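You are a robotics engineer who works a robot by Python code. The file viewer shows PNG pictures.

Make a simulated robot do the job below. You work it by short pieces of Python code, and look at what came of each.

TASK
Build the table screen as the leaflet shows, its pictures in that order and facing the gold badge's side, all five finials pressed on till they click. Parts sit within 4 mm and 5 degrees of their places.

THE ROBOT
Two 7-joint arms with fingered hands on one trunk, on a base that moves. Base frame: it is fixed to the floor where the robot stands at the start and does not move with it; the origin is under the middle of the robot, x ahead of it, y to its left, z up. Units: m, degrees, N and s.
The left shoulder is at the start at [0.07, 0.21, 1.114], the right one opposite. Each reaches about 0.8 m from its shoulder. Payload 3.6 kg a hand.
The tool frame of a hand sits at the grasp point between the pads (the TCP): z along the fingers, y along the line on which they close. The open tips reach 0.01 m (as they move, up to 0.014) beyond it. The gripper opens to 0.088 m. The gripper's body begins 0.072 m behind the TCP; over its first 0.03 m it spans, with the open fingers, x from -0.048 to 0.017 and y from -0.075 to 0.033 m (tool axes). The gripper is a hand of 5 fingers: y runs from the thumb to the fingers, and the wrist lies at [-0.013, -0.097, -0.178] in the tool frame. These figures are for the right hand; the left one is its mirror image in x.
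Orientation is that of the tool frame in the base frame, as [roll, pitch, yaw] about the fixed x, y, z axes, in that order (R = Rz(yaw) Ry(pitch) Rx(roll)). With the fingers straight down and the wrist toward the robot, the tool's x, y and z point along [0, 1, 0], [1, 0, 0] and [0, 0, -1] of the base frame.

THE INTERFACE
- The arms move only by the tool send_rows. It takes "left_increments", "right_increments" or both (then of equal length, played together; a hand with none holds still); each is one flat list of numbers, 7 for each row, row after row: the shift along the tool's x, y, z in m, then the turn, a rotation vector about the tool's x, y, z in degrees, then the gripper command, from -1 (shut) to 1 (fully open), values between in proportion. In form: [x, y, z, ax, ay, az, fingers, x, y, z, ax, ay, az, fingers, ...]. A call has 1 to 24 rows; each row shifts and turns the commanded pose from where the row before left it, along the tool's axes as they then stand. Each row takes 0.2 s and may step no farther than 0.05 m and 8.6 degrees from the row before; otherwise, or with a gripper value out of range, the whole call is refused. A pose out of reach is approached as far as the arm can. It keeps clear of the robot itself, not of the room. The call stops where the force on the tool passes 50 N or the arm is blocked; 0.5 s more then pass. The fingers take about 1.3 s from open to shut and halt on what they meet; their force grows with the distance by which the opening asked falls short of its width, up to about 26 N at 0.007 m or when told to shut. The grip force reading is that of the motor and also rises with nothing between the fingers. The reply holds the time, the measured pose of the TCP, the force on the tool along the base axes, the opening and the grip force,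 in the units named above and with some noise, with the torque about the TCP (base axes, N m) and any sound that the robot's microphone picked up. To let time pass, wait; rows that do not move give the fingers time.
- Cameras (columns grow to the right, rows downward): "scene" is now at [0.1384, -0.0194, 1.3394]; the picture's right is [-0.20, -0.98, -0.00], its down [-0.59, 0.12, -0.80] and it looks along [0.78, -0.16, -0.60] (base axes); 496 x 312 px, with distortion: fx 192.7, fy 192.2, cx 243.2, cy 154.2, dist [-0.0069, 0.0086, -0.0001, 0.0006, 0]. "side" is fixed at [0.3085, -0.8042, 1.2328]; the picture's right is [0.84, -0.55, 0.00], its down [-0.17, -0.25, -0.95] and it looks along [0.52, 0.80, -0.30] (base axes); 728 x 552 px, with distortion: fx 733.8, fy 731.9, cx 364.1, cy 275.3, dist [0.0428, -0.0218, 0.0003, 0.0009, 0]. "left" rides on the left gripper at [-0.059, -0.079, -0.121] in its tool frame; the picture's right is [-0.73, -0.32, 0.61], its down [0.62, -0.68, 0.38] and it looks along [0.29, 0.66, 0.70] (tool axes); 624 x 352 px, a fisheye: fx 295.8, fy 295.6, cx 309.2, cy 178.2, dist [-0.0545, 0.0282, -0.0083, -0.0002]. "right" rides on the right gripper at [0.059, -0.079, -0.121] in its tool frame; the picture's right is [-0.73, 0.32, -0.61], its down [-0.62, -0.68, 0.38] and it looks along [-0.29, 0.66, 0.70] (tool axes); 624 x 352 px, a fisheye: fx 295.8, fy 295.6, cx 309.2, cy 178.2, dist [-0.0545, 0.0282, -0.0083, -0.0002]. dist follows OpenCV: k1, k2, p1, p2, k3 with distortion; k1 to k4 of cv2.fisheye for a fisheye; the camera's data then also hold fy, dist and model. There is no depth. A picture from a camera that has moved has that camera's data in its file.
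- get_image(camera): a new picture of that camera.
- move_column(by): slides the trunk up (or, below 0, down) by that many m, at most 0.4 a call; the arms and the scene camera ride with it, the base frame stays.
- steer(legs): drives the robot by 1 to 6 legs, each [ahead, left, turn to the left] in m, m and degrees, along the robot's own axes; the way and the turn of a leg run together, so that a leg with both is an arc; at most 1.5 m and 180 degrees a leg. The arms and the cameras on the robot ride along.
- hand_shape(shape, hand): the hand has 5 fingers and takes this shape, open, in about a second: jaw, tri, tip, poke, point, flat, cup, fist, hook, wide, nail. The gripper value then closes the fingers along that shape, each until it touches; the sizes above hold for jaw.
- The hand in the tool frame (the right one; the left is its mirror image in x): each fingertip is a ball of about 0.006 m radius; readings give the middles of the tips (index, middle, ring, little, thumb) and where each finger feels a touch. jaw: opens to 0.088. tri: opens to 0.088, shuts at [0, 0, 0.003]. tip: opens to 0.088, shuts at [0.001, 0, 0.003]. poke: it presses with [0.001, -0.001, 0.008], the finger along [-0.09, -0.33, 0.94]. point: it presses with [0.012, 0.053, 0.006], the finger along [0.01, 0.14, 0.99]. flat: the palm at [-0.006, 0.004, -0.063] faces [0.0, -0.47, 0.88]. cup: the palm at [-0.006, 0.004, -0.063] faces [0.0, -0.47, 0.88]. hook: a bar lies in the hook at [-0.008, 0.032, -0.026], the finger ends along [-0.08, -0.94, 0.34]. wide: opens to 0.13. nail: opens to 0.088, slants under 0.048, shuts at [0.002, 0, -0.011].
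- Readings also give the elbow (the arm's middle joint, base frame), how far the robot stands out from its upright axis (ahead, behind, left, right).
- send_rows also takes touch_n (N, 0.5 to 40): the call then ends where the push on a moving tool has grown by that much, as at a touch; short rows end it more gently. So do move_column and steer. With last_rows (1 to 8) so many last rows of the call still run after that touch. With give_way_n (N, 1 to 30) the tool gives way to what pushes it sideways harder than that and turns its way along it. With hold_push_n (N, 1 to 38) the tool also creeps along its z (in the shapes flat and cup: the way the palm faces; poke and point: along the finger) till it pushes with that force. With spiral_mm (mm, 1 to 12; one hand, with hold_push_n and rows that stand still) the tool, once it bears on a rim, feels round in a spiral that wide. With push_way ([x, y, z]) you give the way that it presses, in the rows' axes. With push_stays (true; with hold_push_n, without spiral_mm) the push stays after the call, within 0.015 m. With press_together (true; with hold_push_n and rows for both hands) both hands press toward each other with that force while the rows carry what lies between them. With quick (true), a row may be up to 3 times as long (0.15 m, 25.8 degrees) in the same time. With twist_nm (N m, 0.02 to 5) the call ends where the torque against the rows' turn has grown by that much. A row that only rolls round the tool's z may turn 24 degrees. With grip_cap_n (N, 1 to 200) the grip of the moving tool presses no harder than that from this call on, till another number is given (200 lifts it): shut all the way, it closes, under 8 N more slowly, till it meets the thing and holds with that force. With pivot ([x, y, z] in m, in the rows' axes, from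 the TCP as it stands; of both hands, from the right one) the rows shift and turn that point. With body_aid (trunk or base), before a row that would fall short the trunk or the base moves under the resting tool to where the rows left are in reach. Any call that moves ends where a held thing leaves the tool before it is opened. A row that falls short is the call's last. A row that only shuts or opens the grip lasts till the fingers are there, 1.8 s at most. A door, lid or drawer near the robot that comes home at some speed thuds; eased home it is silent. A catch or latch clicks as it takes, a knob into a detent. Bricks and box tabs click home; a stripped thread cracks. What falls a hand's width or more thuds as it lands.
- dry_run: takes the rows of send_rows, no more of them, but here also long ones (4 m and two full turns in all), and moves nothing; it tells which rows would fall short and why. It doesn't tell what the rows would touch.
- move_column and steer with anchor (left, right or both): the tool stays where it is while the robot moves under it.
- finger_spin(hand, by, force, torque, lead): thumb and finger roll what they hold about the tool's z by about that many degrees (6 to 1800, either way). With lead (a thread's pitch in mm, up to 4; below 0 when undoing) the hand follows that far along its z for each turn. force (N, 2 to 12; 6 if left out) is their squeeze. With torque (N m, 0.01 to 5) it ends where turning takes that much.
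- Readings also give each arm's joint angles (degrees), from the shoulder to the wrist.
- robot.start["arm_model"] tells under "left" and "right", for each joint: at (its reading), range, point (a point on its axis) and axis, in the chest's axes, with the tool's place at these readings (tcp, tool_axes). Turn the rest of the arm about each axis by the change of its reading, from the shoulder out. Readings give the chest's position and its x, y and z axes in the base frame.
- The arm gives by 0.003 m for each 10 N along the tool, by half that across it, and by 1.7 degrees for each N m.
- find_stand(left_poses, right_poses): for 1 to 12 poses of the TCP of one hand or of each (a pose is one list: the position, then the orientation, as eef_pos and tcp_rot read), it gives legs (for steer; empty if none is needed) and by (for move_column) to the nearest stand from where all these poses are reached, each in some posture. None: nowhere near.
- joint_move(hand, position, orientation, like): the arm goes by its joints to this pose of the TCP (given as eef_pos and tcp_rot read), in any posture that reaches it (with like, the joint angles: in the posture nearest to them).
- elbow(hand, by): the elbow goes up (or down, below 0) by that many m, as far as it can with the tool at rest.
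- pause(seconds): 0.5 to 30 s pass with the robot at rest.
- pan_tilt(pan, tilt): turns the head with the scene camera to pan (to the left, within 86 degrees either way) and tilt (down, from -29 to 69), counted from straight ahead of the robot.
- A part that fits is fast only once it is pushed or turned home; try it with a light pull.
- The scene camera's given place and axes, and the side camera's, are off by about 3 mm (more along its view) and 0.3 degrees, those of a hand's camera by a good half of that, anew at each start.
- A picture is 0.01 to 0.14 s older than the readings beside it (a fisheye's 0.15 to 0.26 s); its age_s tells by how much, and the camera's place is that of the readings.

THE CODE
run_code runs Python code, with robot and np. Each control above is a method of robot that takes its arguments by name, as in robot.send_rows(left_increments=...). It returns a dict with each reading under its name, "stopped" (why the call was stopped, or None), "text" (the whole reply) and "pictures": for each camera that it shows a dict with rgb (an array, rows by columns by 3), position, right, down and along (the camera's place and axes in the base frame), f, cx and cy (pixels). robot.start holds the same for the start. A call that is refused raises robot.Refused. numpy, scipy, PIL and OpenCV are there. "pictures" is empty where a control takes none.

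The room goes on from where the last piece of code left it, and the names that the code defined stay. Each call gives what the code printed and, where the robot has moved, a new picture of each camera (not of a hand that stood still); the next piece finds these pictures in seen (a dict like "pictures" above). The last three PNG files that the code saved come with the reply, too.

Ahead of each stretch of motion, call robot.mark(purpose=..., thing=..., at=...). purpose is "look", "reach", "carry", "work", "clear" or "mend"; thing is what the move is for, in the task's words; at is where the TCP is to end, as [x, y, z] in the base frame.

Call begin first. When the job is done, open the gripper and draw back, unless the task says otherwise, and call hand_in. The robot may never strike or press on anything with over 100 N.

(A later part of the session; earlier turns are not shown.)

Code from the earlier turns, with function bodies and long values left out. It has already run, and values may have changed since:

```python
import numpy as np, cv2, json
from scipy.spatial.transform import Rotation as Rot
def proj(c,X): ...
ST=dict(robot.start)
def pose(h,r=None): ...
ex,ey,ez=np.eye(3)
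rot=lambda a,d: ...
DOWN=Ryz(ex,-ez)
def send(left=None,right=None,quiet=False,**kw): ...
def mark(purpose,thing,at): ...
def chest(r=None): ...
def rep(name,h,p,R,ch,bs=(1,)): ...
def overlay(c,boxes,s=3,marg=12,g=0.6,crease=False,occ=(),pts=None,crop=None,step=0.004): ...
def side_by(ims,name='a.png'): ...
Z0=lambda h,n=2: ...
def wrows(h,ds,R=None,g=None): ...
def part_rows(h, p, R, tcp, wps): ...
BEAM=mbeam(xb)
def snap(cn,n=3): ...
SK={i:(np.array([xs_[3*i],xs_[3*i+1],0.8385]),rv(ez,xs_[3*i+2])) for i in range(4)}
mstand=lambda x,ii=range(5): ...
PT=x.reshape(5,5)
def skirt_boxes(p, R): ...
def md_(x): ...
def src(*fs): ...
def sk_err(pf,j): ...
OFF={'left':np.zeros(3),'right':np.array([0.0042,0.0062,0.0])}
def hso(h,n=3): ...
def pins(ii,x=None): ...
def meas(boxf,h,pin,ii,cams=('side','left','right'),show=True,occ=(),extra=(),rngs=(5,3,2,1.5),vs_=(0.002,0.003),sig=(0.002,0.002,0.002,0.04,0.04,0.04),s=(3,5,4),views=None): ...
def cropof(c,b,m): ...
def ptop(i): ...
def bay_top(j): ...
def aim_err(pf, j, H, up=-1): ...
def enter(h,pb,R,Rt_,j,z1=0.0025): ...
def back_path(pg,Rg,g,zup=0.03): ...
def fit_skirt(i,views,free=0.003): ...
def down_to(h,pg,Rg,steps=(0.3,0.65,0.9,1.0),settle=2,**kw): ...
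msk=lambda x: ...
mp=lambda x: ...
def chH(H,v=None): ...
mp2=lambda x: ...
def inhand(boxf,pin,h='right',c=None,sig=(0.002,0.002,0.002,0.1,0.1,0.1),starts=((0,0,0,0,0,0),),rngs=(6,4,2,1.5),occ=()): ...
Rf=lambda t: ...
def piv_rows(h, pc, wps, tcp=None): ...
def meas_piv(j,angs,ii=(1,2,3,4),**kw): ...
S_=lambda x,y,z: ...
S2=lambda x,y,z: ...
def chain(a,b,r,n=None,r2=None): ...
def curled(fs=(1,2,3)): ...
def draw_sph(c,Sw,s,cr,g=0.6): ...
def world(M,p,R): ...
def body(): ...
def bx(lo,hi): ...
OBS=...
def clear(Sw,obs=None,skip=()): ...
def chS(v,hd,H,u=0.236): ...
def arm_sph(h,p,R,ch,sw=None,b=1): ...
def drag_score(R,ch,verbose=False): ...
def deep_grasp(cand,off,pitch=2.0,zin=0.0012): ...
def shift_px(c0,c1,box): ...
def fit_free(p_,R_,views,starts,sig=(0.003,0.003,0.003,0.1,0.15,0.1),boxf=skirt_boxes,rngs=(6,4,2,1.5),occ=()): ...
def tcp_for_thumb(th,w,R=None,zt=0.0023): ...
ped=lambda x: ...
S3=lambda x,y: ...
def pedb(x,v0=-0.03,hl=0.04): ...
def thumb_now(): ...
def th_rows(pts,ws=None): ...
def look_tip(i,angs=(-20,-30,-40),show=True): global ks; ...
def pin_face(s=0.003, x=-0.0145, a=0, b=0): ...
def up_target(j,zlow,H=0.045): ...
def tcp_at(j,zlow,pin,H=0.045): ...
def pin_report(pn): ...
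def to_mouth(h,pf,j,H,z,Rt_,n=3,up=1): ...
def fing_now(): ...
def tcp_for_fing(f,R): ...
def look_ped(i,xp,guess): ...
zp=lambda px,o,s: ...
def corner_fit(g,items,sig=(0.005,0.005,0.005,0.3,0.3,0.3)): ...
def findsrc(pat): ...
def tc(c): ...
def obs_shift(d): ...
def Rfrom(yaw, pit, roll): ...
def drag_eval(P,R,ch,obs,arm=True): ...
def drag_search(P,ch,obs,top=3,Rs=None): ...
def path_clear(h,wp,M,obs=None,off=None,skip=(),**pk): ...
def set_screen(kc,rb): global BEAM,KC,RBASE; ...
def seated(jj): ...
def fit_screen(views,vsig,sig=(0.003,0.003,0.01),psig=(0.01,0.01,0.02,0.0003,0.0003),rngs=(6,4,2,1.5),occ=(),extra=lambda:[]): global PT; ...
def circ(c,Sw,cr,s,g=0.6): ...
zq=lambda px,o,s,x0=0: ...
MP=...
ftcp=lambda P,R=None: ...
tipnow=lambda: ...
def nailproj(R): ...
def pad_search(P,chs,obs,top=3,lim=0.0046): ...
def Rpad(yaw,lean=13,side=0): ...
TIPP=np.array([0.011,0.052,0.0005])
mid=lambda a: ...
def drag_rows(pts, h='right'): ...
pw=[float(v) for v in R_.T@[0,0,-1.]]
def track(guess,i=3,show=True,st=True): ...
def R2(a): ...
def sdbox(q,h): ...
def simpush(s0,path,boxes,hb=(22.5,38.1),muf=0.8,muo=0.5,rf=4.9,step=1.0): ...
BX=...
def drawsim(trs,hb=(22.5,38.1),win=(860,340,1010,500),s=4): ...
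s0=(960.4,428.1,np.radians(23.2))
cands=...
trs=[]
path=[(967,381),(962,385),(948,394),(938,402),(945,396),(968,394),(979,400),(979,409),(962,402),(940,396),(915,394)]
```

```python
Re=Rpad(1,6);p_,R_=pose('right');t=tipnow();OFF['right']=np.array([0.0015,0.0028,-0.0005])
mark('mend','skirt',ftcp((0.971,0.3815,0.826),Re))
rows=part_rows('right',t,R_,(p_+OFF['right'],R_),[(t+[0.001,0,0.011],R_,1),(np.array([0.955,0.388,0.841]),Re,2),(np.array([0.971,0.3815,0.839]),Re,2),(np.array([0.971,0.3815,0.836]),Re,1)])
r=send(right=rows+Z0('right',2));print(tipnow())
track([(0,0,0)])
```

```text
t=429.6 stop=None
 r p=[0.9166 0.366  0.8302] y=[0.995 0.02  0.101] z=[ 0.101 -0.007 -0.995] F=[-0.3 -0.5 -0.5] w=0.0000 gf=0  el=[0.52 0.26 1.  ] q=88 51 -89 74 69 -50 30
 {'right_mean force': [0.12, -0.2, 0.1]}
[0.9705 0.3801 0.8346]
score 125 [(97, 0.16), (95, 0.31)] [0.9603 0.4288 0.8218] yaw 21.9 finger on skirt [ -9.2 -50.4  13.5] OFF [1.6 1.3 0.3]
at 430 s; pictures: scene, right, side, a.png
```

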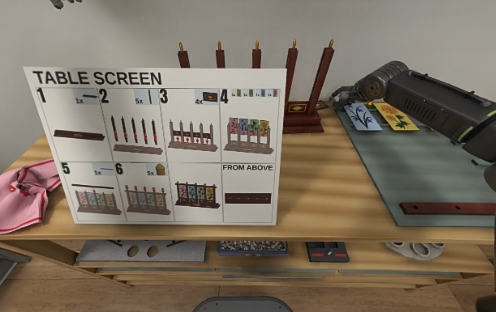

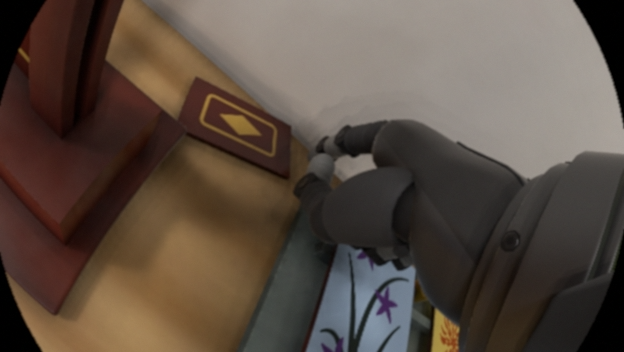

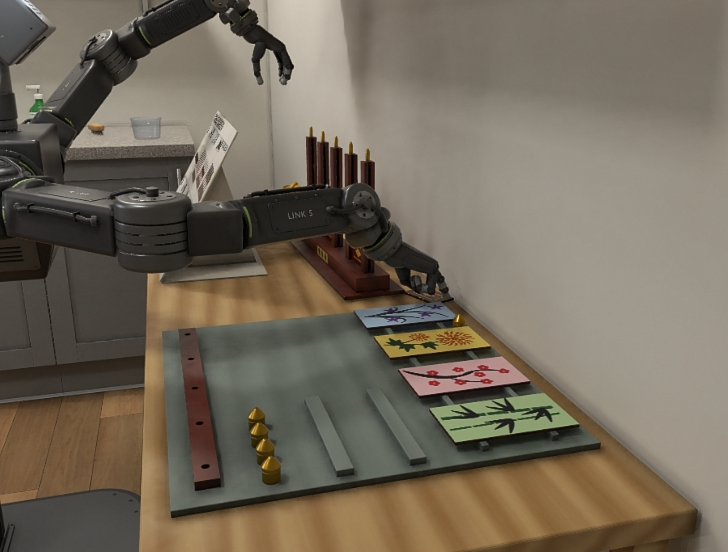

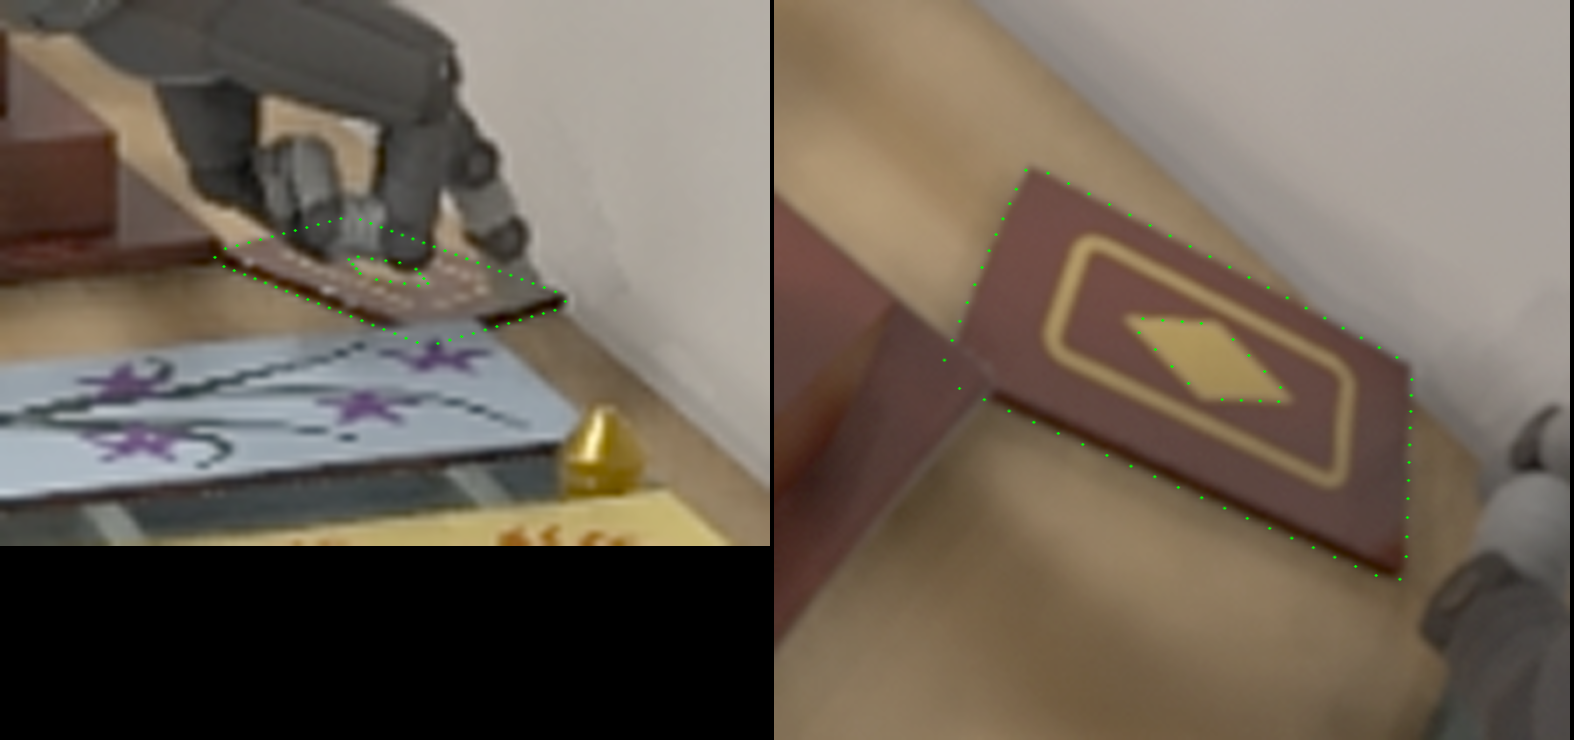

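```python
R_=pose('right')[1];pw=[float(v) for v in R_.T@[0,0,-1.]]
r=send(right=wrows('right',[[-0.001,0.002,-0.003],[-0.001,0.001,-0.003],[0,0,-0.002]])+Z0('right',3),hold_push_n=1.5,push_way=pw);print(tipnow())
r=send(right=drag_rows([(0.962,0.3865,0,2),(0.948,0.395,0,4),(0.938,0.403,0,3),(0.945,0.396,0,2)]),hold_push_n=1.5,push_way=pw);print(tipnow())
track([(a,b,c_) for a,b,c_ in ((-0.012,0.014,-0.4),(-0.009,0.016,-0.3),(-0.009,0.012,-0.3),(-0.006,0.012,-0.2),(-0.003,0.01,-0.1),(0,0,0))])
```

```text
t=431.4 stop=None
 r p=[0.9152 0.3688 0.8185] y=[0.995 0.02  0.103] z=[ 0.103 -0.007 -0.995] F=[ 0.5  0.3 -0.2] w=0.0807 gf=0 x---- el=[0.52 0.26 1.  ] q=87 51 -89 75 67 -49 32
 {'right_mean force': [0.01, 0.19, 0.33]}
[0.9692 0.3826 0.8256]
t=434.2 stop=None
 r p=[0.8906 0.3839 0.8196] y=[0.994 0.021 0.108] z=[ 0.108 -0.003 -0.994] F=[-0.8  1.   3.7] w=0.0807 gf=0 x---- el=[0.51 0.25 1.  ] q=86 55 -89 84 63 -51 38
[0.9421 0.3988 0.8241]
score 104 [(76, 0.17), (83, 0.27)] [0.9511 0.4479 0.8218] yaw 5.2 finger on skirt [-14.8 -46.7   1.8] OFF [ 0.   2.5 -0.2]
at 434 s; pictures: scene, right, side, a.png
```

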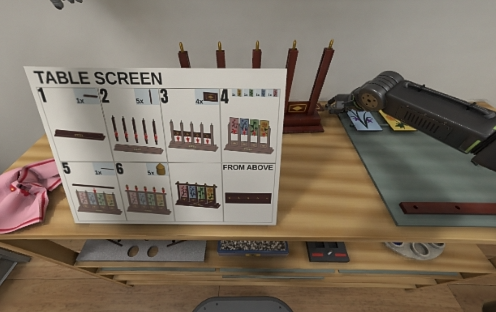

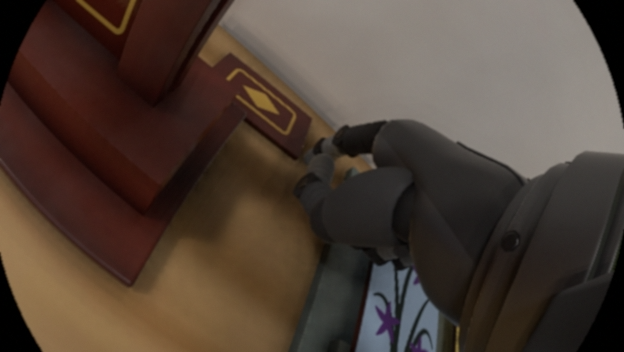

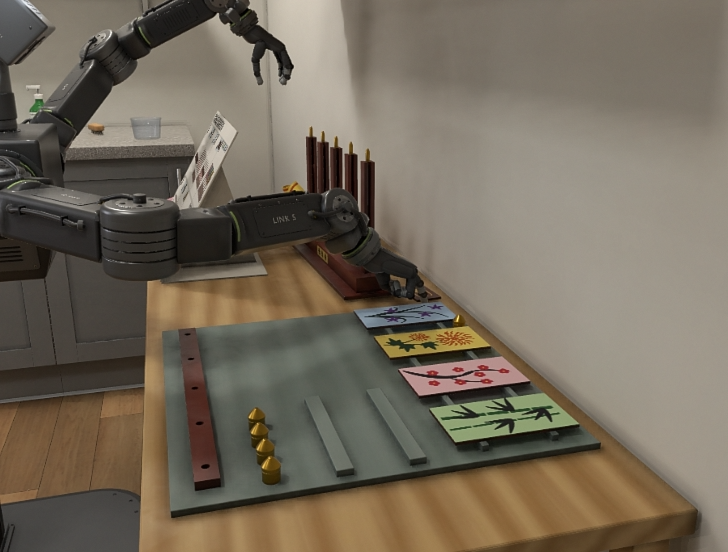

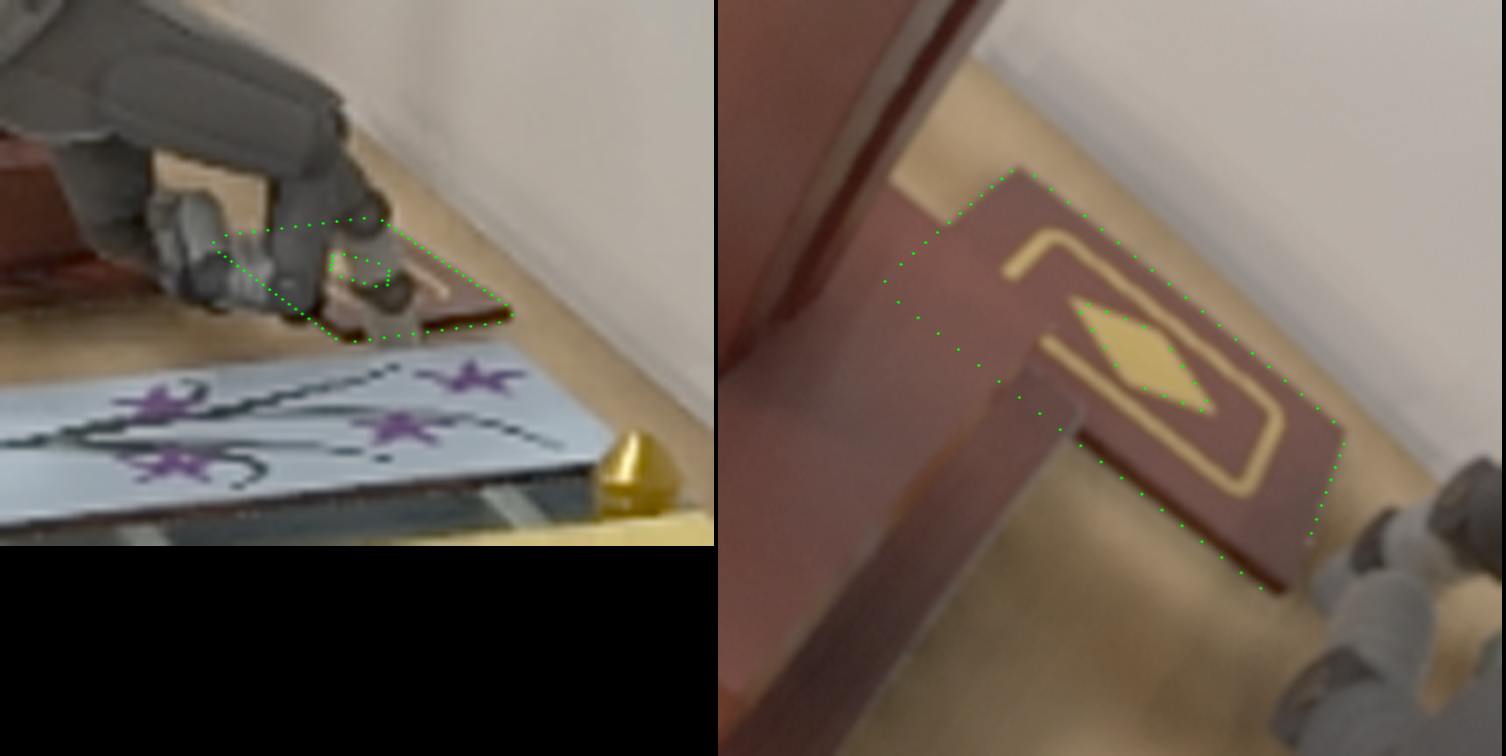

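```python
s0=(951.1,447.9,np.radians(5.2));trs=[]
path=[(941,400),(974,400),(985,408),(985,420),(968,413),(950,404),(935,399),(920,397)]
for muf,muo in ((0.5,0.4),(1.0,0.5),(1.3,0.9)):
    tr,fm=simpush(s0,path,BX,muf=muf,muo=muo);trs.append(tr);print(muf,muo,tr[-1][:2].round(1),np.degrees(tr[-1][2]).round(1),'fmax',round(fm,1))
drawsim(trs,s=3,win=(880,360,1010,510))
for yw,ln in ((1,6),(6,6),(10,6)):
    R=Rpad(yw,ln);o=[]
    for u,v in path:
        Sw=world(MP,np.array([u/1e3,v/1e3,0.8245])-R@TIPP,R);c_=clear(Sw,OBS,skip=('table',));o.append('%.0f%s/%d'%(c_[0]*1000,c_[1],c_[2]))
    print(yw,ln,o)
```

```text
0.5 0.4 [941.9 428.7] -79.9 fmax 35.7
1.0 0.5 [940.4 428.6] -79.5 fmax 55.0
1.3 0.9 [935.9 432. ] -63.5 fmax 155.9
1 6 ['13mat/49', '9railB/63', '14post4/25', '8post4/25', '16mat/63', '14railB/61', '12mat/49', '11pics/63']
6 6 ['10pics/63', '9railB/63', '14pics/75', '17mat/63', '13railB/63', '11railB/62', '9pics/63', '8pics/63']
10 6 ['8pics/63', '8pics/63', '13mat/49', '16mat/63', '11railB/63', '10railB/63', '7pics/63', '6pics/63']
at 434 s; pictures: a.png
```

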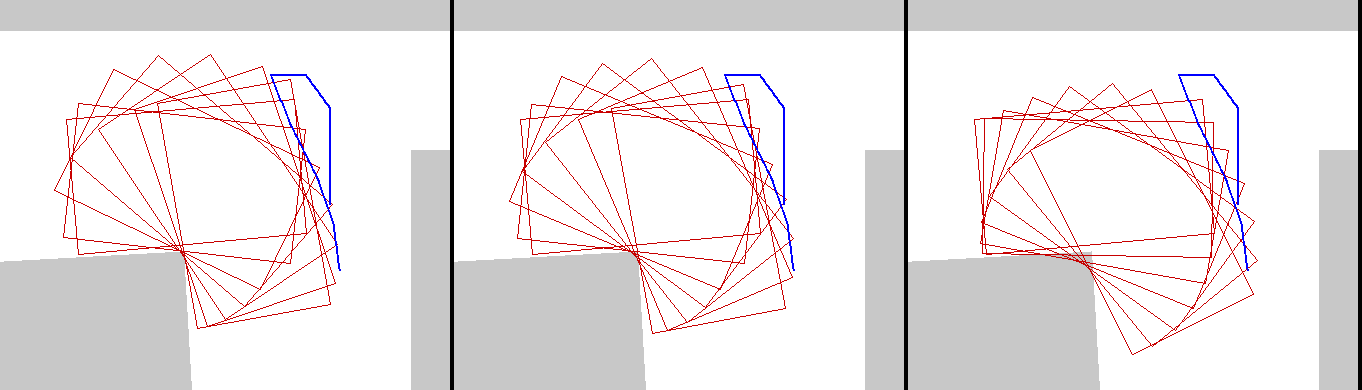

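```python
trs=[]
arc=[(926+57*np.cos(np.radians(a)),448.7+57*np.sin(np.radians(a))) for a in (-34,-45,-58,-71,-84,-97,-108)]
path=[(941,400),(974,400),(985,408),(985,421),(979,422)]+arc
for muf,muo in ((0.5,0.4),(1.0,0.5),(1.3,0.9)):
    tr,fm=simpush(s0,path,BX,muf=muf,muo=muo);trs.append(tr);print(muf,muo,tr[-1][:2].round(1),np.degrees(tr[-1][2]).round(1),'fmax',round(fm,1))
drawsim(trs,s=3,win=(880,360,1010,510))
for yw,ln in ((1,6),(4,6)):
    R=Rpad(yw,ln);o=[]
    for u,v in path:
        Sw=world(MP,np.array([u/1e3,v/1e3,0.8245])-R@TIPP,R);c_=clear(Sw,OBS,skip=('table',));o.append('%.0f%s/%d'%(c_[0]*1000,c_[1],c_[2]))
    print(yw,ln,o)
```

```text
0.5 0.4 [931.2 426.8] -79.1 fmax 4.0
1.0 0.5 [930.4 426.6] -79.1 fmax 6.4
1.3 0.9 [929.2 426.4] -79.1 fmax 24.3
1 6 ['13mat/49', '9railB/63', '14post4/25', '8post4/25', '13post4/25', '17railB/75', '13railB/63', '10railB/63', '9pics/63', '8pics/63', '8pics/63', '9pics/63']
4 6 ['11pics/63', '9railB/63', '14pics/75', '13post4/25', '18post4/25', '16mat/63', '11railB/63', '9railB/63', '8pics/63', '6pics/63', '6pics/63', '8pics/63']
at 434 s; pictures: a.png
```

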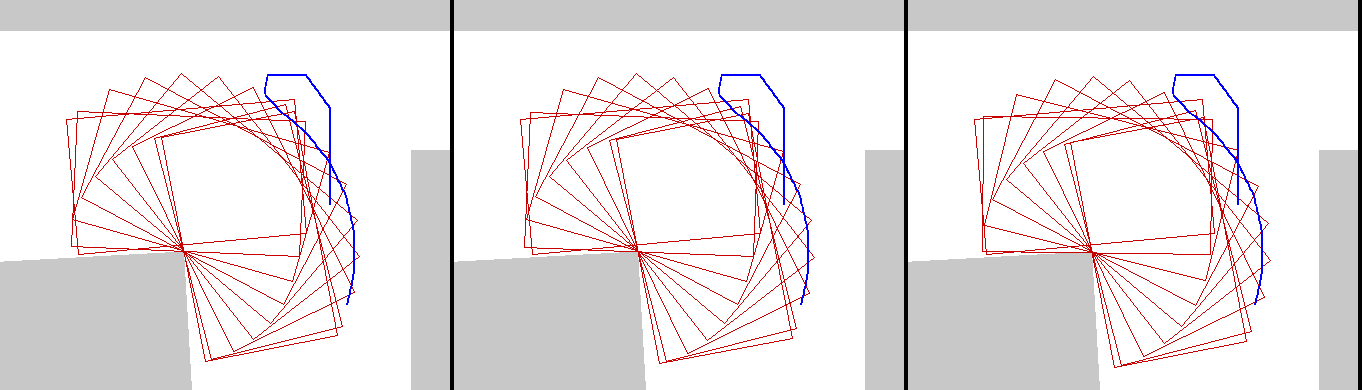

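```python
r=send(right=drag_rows([(0.975,0.399,2,4),(0.9865,0.407,3,2),(0.9865,0.422,3,3)])+Z0('right',1),hold_push_n=1.5,push_way=pw);print(tipnow())
track([(0,0,0),(0,0.003,0)],show=False)
t=tipnow();ok=abs(SK[3][1][:,1]@(t-SK[3][0])+0.028)<0.006
if ok:
    r=send(right=drag_rows([(0.979,0.422,0,2)]+[(u/1e3,v/1e3,-1*min(k,3),2) for k,(u,v) in enumerate(arc)])+Z0('right',1),hold_push_n=1.5,push_way=pw);print(tipnow())
    SK[3]=(np.array([0.931,0.427,0.8218]),rot(ez,-79))
    track([(a,b,c_) for a,b in ((0,0),(0.005,0),(0,-0.004)) for c_ in (0,0.15,-0.1)])
```

```text
t=436.5 stop=None
 r p=[0.9365 0.4006 0.8183] y=[0.993 0.069 0.099] z=[ 0.099  0.007 -0.995] F=[-0.2 -0.7  1.1] w=0.0807 gf=0 x---- el=[0.54 0.29 1.  ] q=86 44 -87 68 69 -49 27
[0.9885 0.4171 0.8248]
score 102 [(68, 0.12), (83, 0.25)] [0.9516 0.4497 0.8218] yaw 5.4 finger on skirt [ 29.9 -37.8   6.9] OFF [-3.5  0.4  3.8]
at 437 s; pictures: scene, right, side
```

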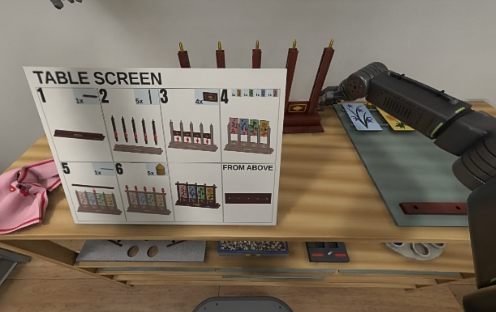

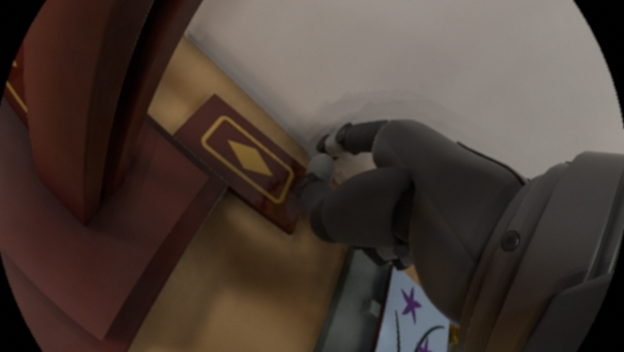

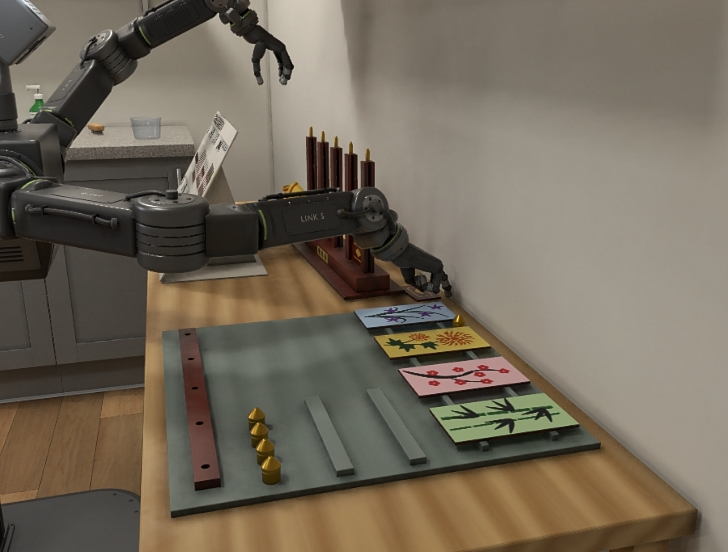

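```python
cs2=snap('side',6);print(ST['right_fingertips'][0])
o1=OFF['right'].copy();t1=tipnow();OFF['right']=np.array([0.0005,0.002,0.0]);t2=tipnow()
im=circ(cs2,[[*t1,0.0055],[*t2,0.003]],(400,260,470,315),12);cr_=hso('right')
side_by([im,overlay(cr_,mstand(PT.ravel())+BEAM+skirt_boxes(*SK[3]),s=3,crop=(60,40,400,280),pts=[t2])],'a.png');print(t1,t2,proj(cs2,SK[3][0]+SK[3][1]@[0.0225,-0.038,0]))
```

```text
[0.0103, 0.0532, -0.0014]
[0.985  0.415  0.8288] [0.9889 0.4165 0.825 ] [440.4056 296.9431]
at 437 s; pictures: a.png
```

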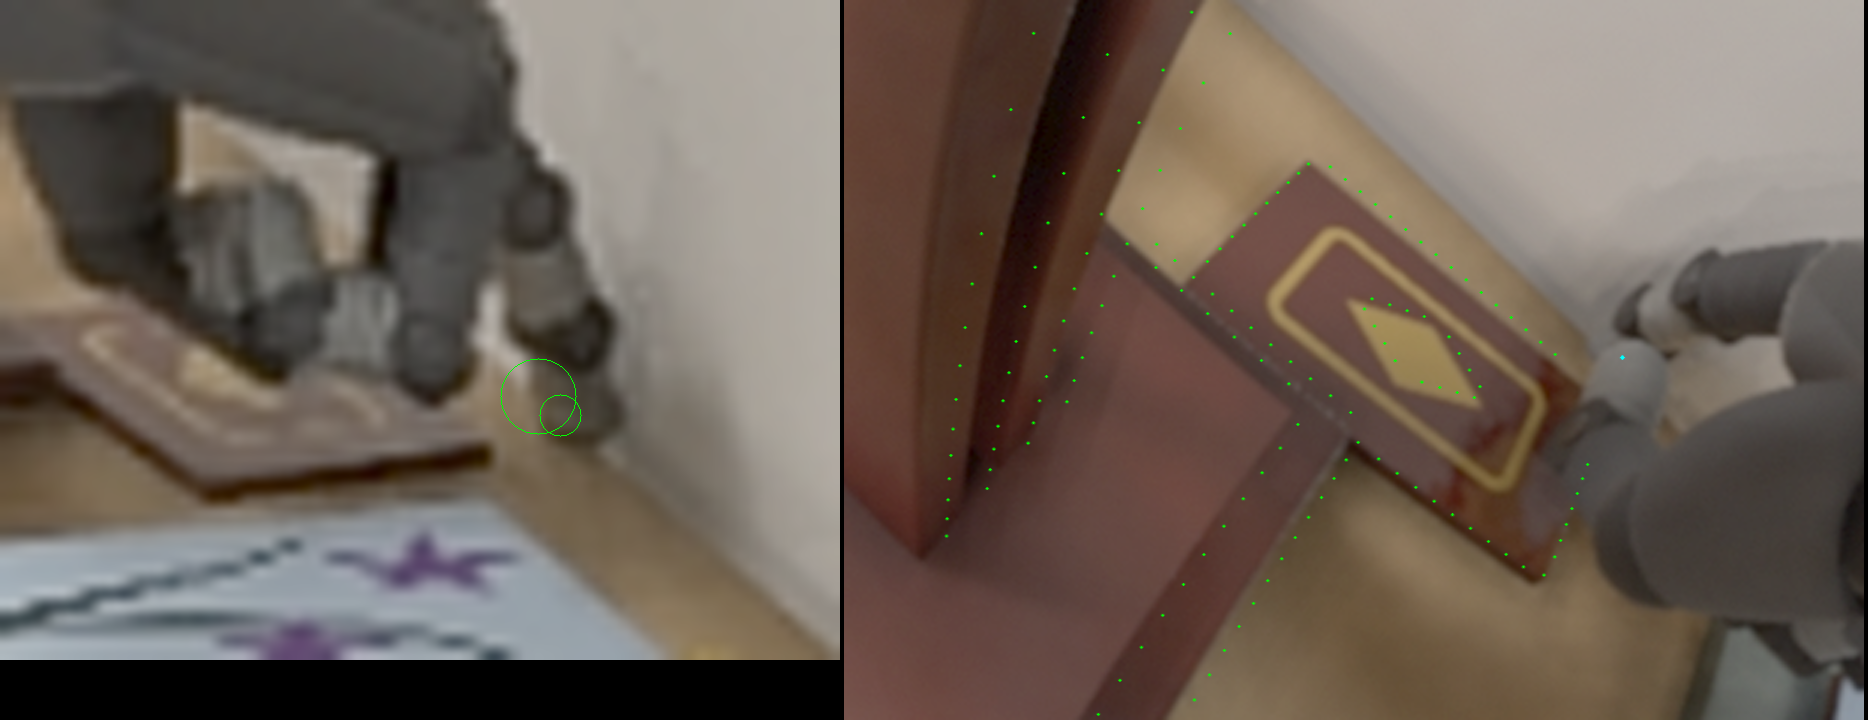

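```python
OFF['right']=np.array([0.002,0.002,0.0]);SK[3]=(np.array([0.9511,0.4479,0.8218]),rot(ez,5.2))
r=send(right=drag_rows([(0.985,0.4255,0,2),(0.978,0.423,0,2)]+[(u/1e3-0.001,v/1e3-0.0005,-1*min(k,3),2) for k,(u,v) in enumerate(arc)])+Z0('right',1),hold_push_n=1.5,push_way=pw);print(tipnow())
SK[3]=(np.array([0.931,0.427,0.8218]),rot(ez,-79))
track([(a,b,c_) for a,b in ((0,0),(0.005,0),(0,-0.004)) for c_ in (0,0.15,-0.1)])
```

```text
t=440.8 stop=None
 r p=[0.8536 0.3805 0.8182] y=[0.995 0.014 0.101] z=[ 0.101  0.001 -0.995] F=[ 0.4 -0.4  2.7] w=0.0001 gf=0 x---- el=[0.48 0.23 1.  ] q=84 61 -86 95 60 -54 42
[0.908  0.3949 0.8233]
score 114 [(88, 0.18), (97, 0.36)] [0.9336 0.4263 0.8218] yaw -85.4 finger on skirt [ 28.1 -29.3   2.1] OFF [0.7 3.  0.5]
at 441 s; pictures: scene, right, side, a.png
```

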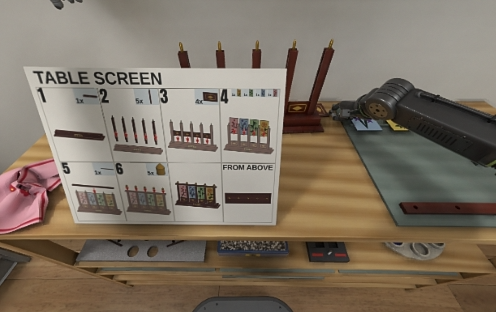

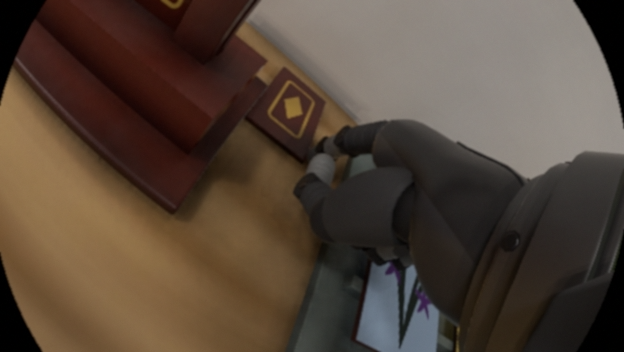

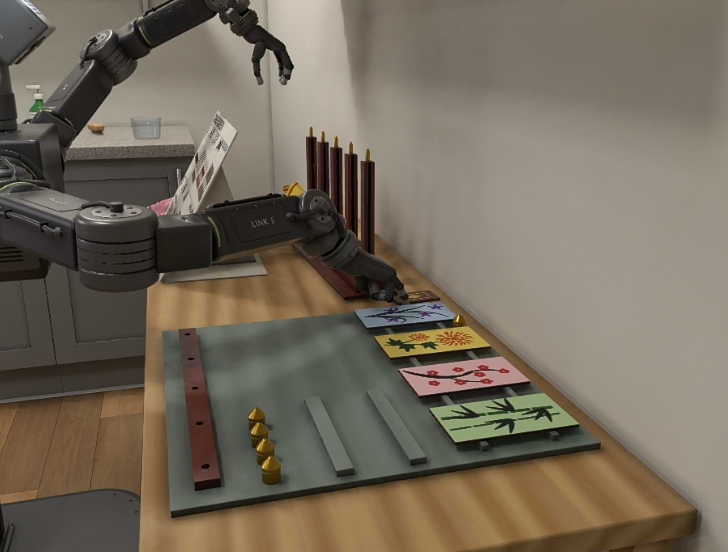

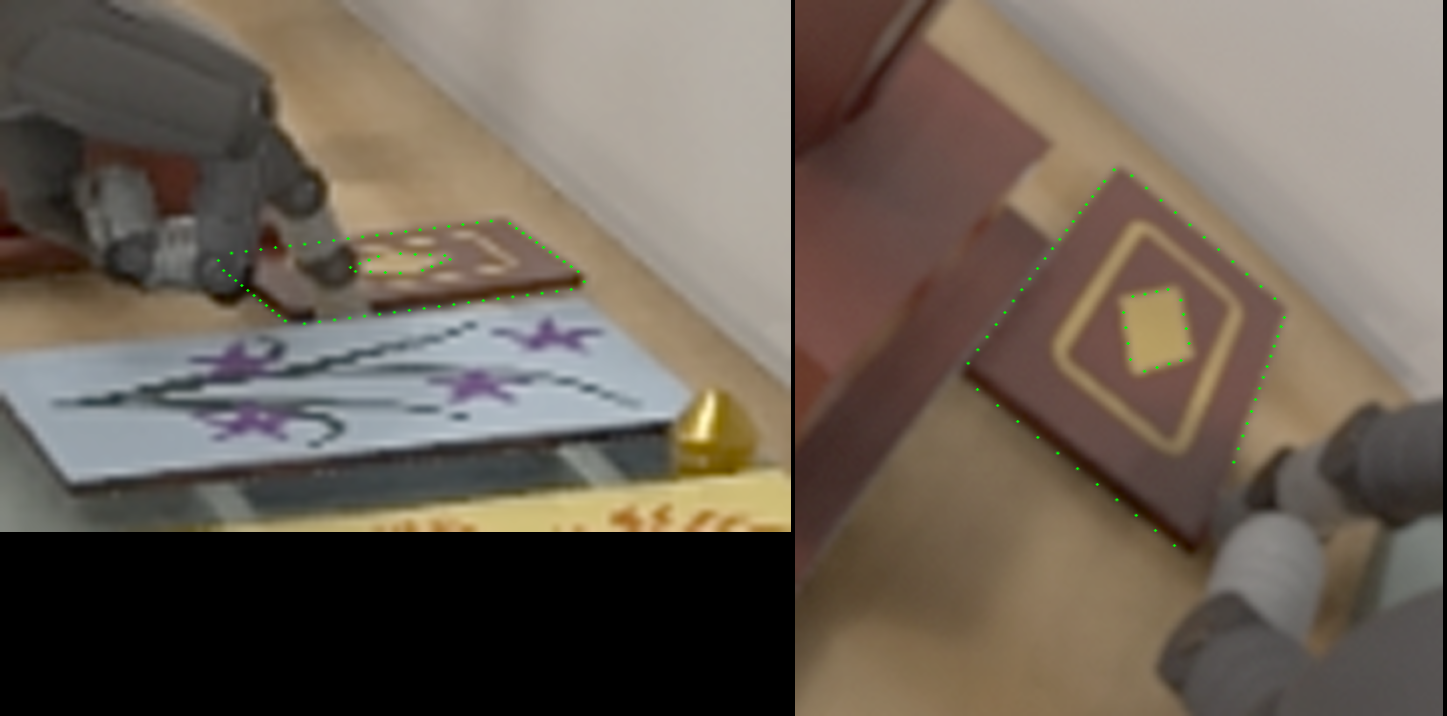

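```python
s0=(933.6,426.3,np.radians(-85.4));trs=[]
for k,path in enumerate(([(908,395),(970,399),(980,408),(980,427),(880,421),(840,419),(815,424),(795,436),(780,454),(772,475)],
             [(908,395),(970,399),(980,408),(980,427),(880,421),(810,417),(812,400),(802,390),(790,390),(786,420),(778,450),(765,478)])):
  for muf,muo in ((0.6,0.4),(1.2,0.7)):
    tr,fm=simpush(s0,path,BX,muf=muf,muo=muo,step=1.5);trs.append(tr);print(k,muf,muo,tr[-1][:2].round(1),np.degrees(tr[-1][2]).round(1),'fmax',round(fm,1))
drawsim(trs,s=2,win=(680,350,1010,550))
```

```text
0 0.6 0.4 [756.5 414.1] -52.3 fmax 169.5
0 1.2 0.7 [733.8 449.6] -76.7 fmax 159.0
1 0.6 0.4 [743.1 404.3] -82.0 fmax 169.5
1 1.2 0.7 [731.  444.4] -71.1 fmax 159.0
at 441 s; pictures: a.png
```

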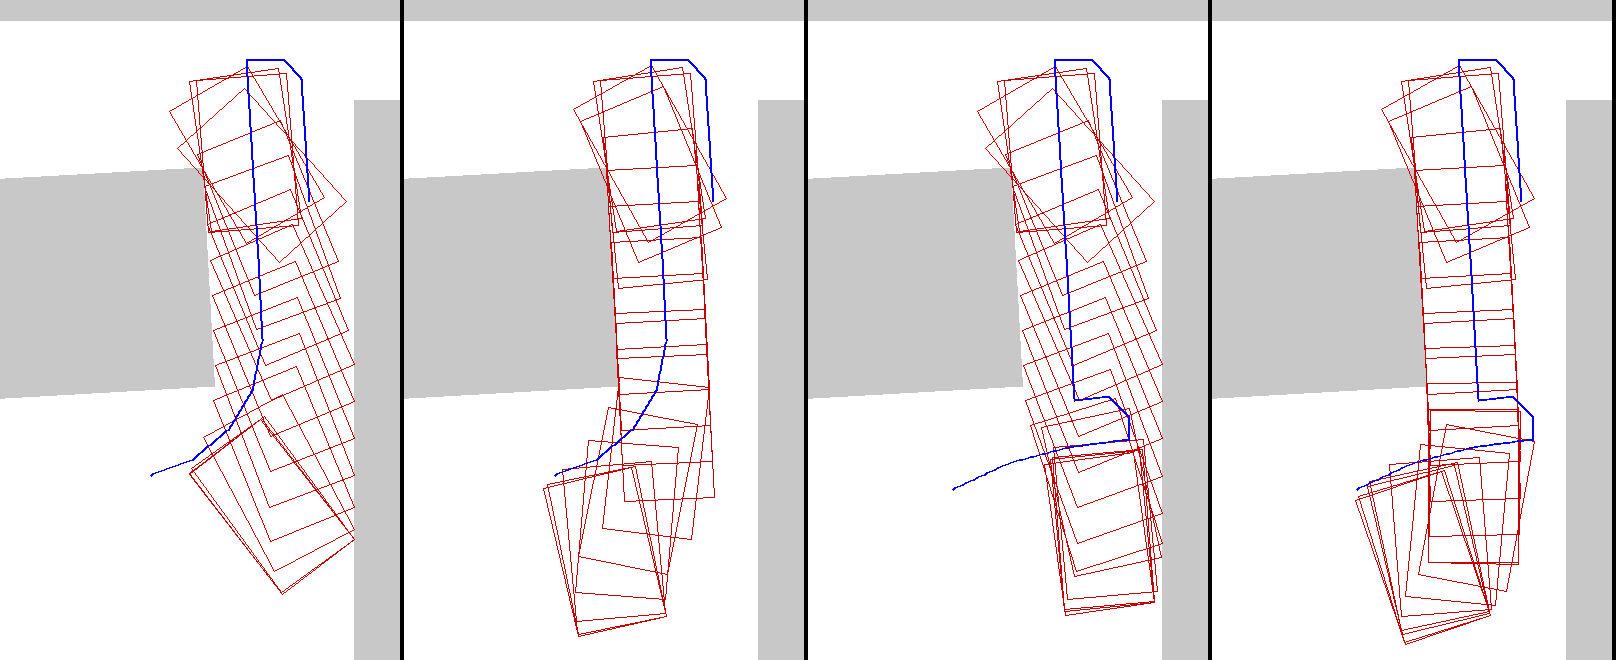

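```python
for muf,muo in ((0.6,0.4),(1.2,0.7)):
    tr,fm=simpush(s0,[(981,421),(880,415.5),(840,414),(815,416),(800,420)],BX,muf=muf,muo=muo,step=1.5);print(muf,muo,tr[-1][:2].round(1),np.degrees(tr[-1][2]).round(1),'fmax',round(fm,1))
p_,R_=pose('right');t=tipnow();Re=Rpad(5,6)
mark('mend','skirt',ftcp((0.80,0.42,0.826),Re))
rows=part_rows('right',t,R_,(p_+OFF['right'],R_),[(t+[0.002,-0.002,0.013],R_,1),(np.array([0.975,0.418,0.842]),Re,2),(np.array([0.9825,0.421,0.836]),Re,1)])
r=send(right=rows+Z0('right',2));print(tipnow())
track([(0,0,0)])
```

```text
0.6 0.4 [757.  424.3] -89.8 fmax 13.4
1.2 0.7 [759.4 434.2] -106.1 fmax 20.2
t=442.6 stop=None
 r p=[0.9305 0.4019 0.8305] y=[0.99  0.09  0.105] z=[ 0.104  0.008 -0.995] F=[-0.3 -0.4 -0.8] w=0.0001 gf=0  el=[0.54 0.28 1.  ] q=85 46 -84 71 68 -51 26
 {'right_mean force': [0.29, -0.2, -0.13]}
[0.9815 0.422  0.8364]
score 100 [(81, 0.22), (92, 0.38)] [0.9341 0.427  0.8218] yaw -85.3 finger on skirt [ 8.6 48.1 13.7] OFF [ 1.9  3.5 -0.5]
at 443 s; pictures: scene, right, side, a.png
```

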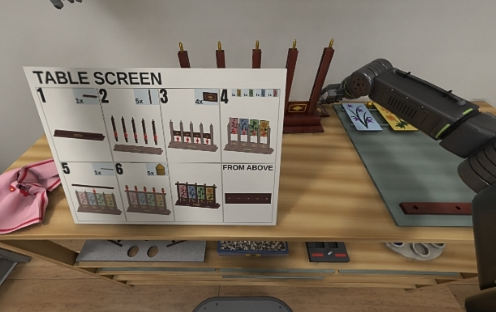

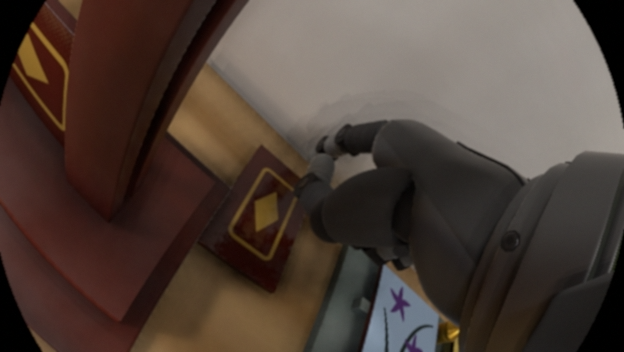

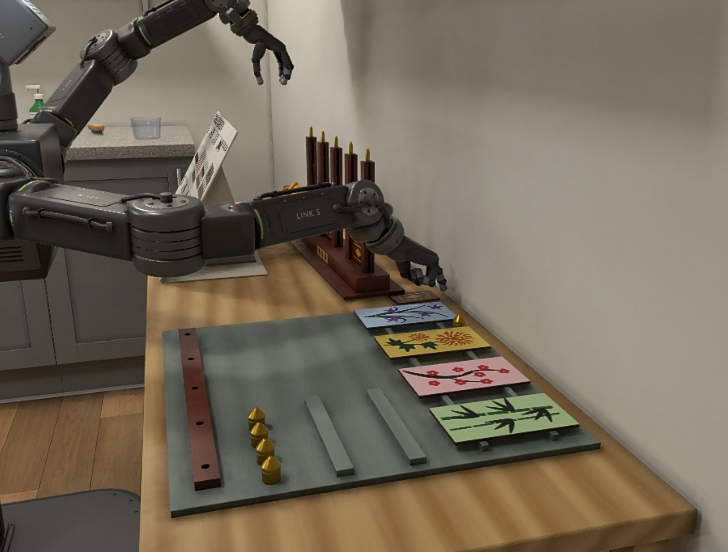

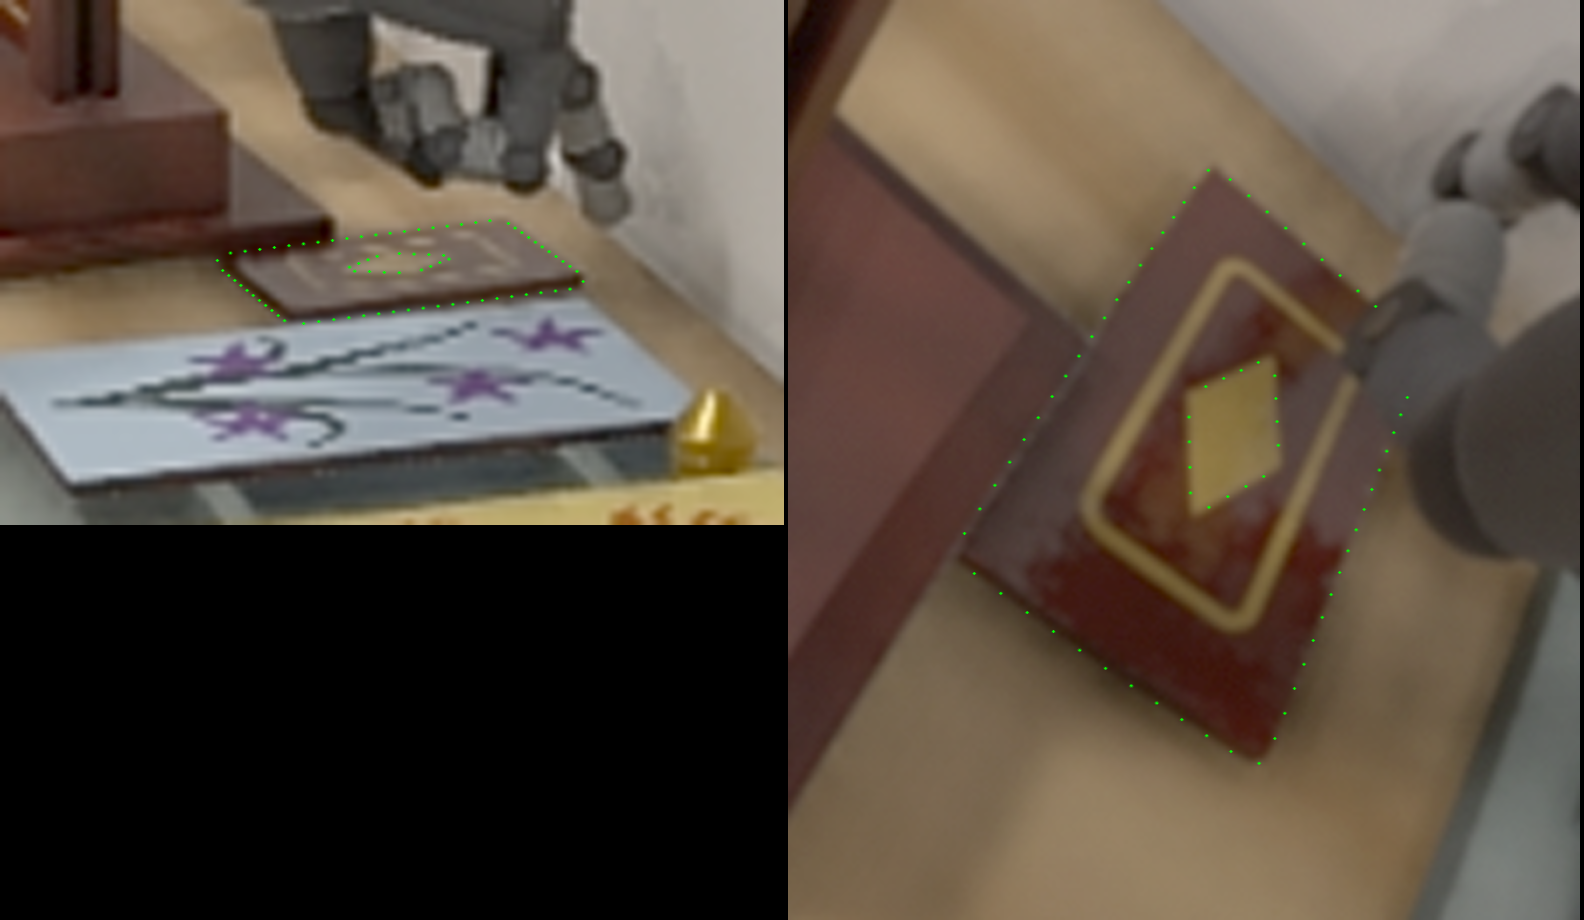

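```python
R_=pose('right')[1];pw=[float(v) for v in R_.T@[0,0,-1.]]
r=send(right=wrows('right',[[-0.001,0,-0.004],[-0.001,0,-0.004],[0,0,-0.003]])+Z0('right',2),hold_push_n=1.5,push_way=pw);print(tipnow())
r=send(right=drag_rows([(0.965,0.4215,0,3),(0.88,0.4165,0,10),(0.84,0.4145,0,5),(0.80,0.417,3,5)])+Z0('right',1),hold_push_n=1.5,push_way=pw);print(tipnow())
SK[3]=(np.array([0.757,0.422,0.8218]),rot(ez,-92))
track([(a,b,c_) for a,b in ((0,0),(0.003,0.006),(0,-0.004)) for c_ in (0,0.15,-0.15)])
```

```text
t=444.0 stop=None
 r p=[0.9281 0.4019 0.8183] y=[0.99  0.09  0.106] z=[ 0.106  0.01  -0.994] F=[-0.7 -0.4  2.6] w=0.0001 gf=0 x---- el=[0.54 0.28 0.99] q=83 46 -84 72 67 -50 27
 {'right_mean force': [-0.47, -0.22, 1.67]}
[0.9818 0.4219 0.8236]
t=449.4 stop=None
 r p=[0.747  0.3945 0.8194] y=[0.984 0.142 0.106] z=[ 0.105  0.015 -0.994] F=[ 1.3 -0.8  1.7] w=0.0001 gf=0 x---- el=[0.4  0.19 1.  ] q=78 77 -81 120 57 -54 44
[0.7984 0.4171 0.8249]
score 117 [(83, 0.18), (102, 0.23)] [0.7553 0.4233 0.8218] yaw -94.8 finger on skirt [ 2.6 42.9  5.1] OFF [1.3 3.5 1.6]
at 449 s; pictures: scene, right, side, a.png
```

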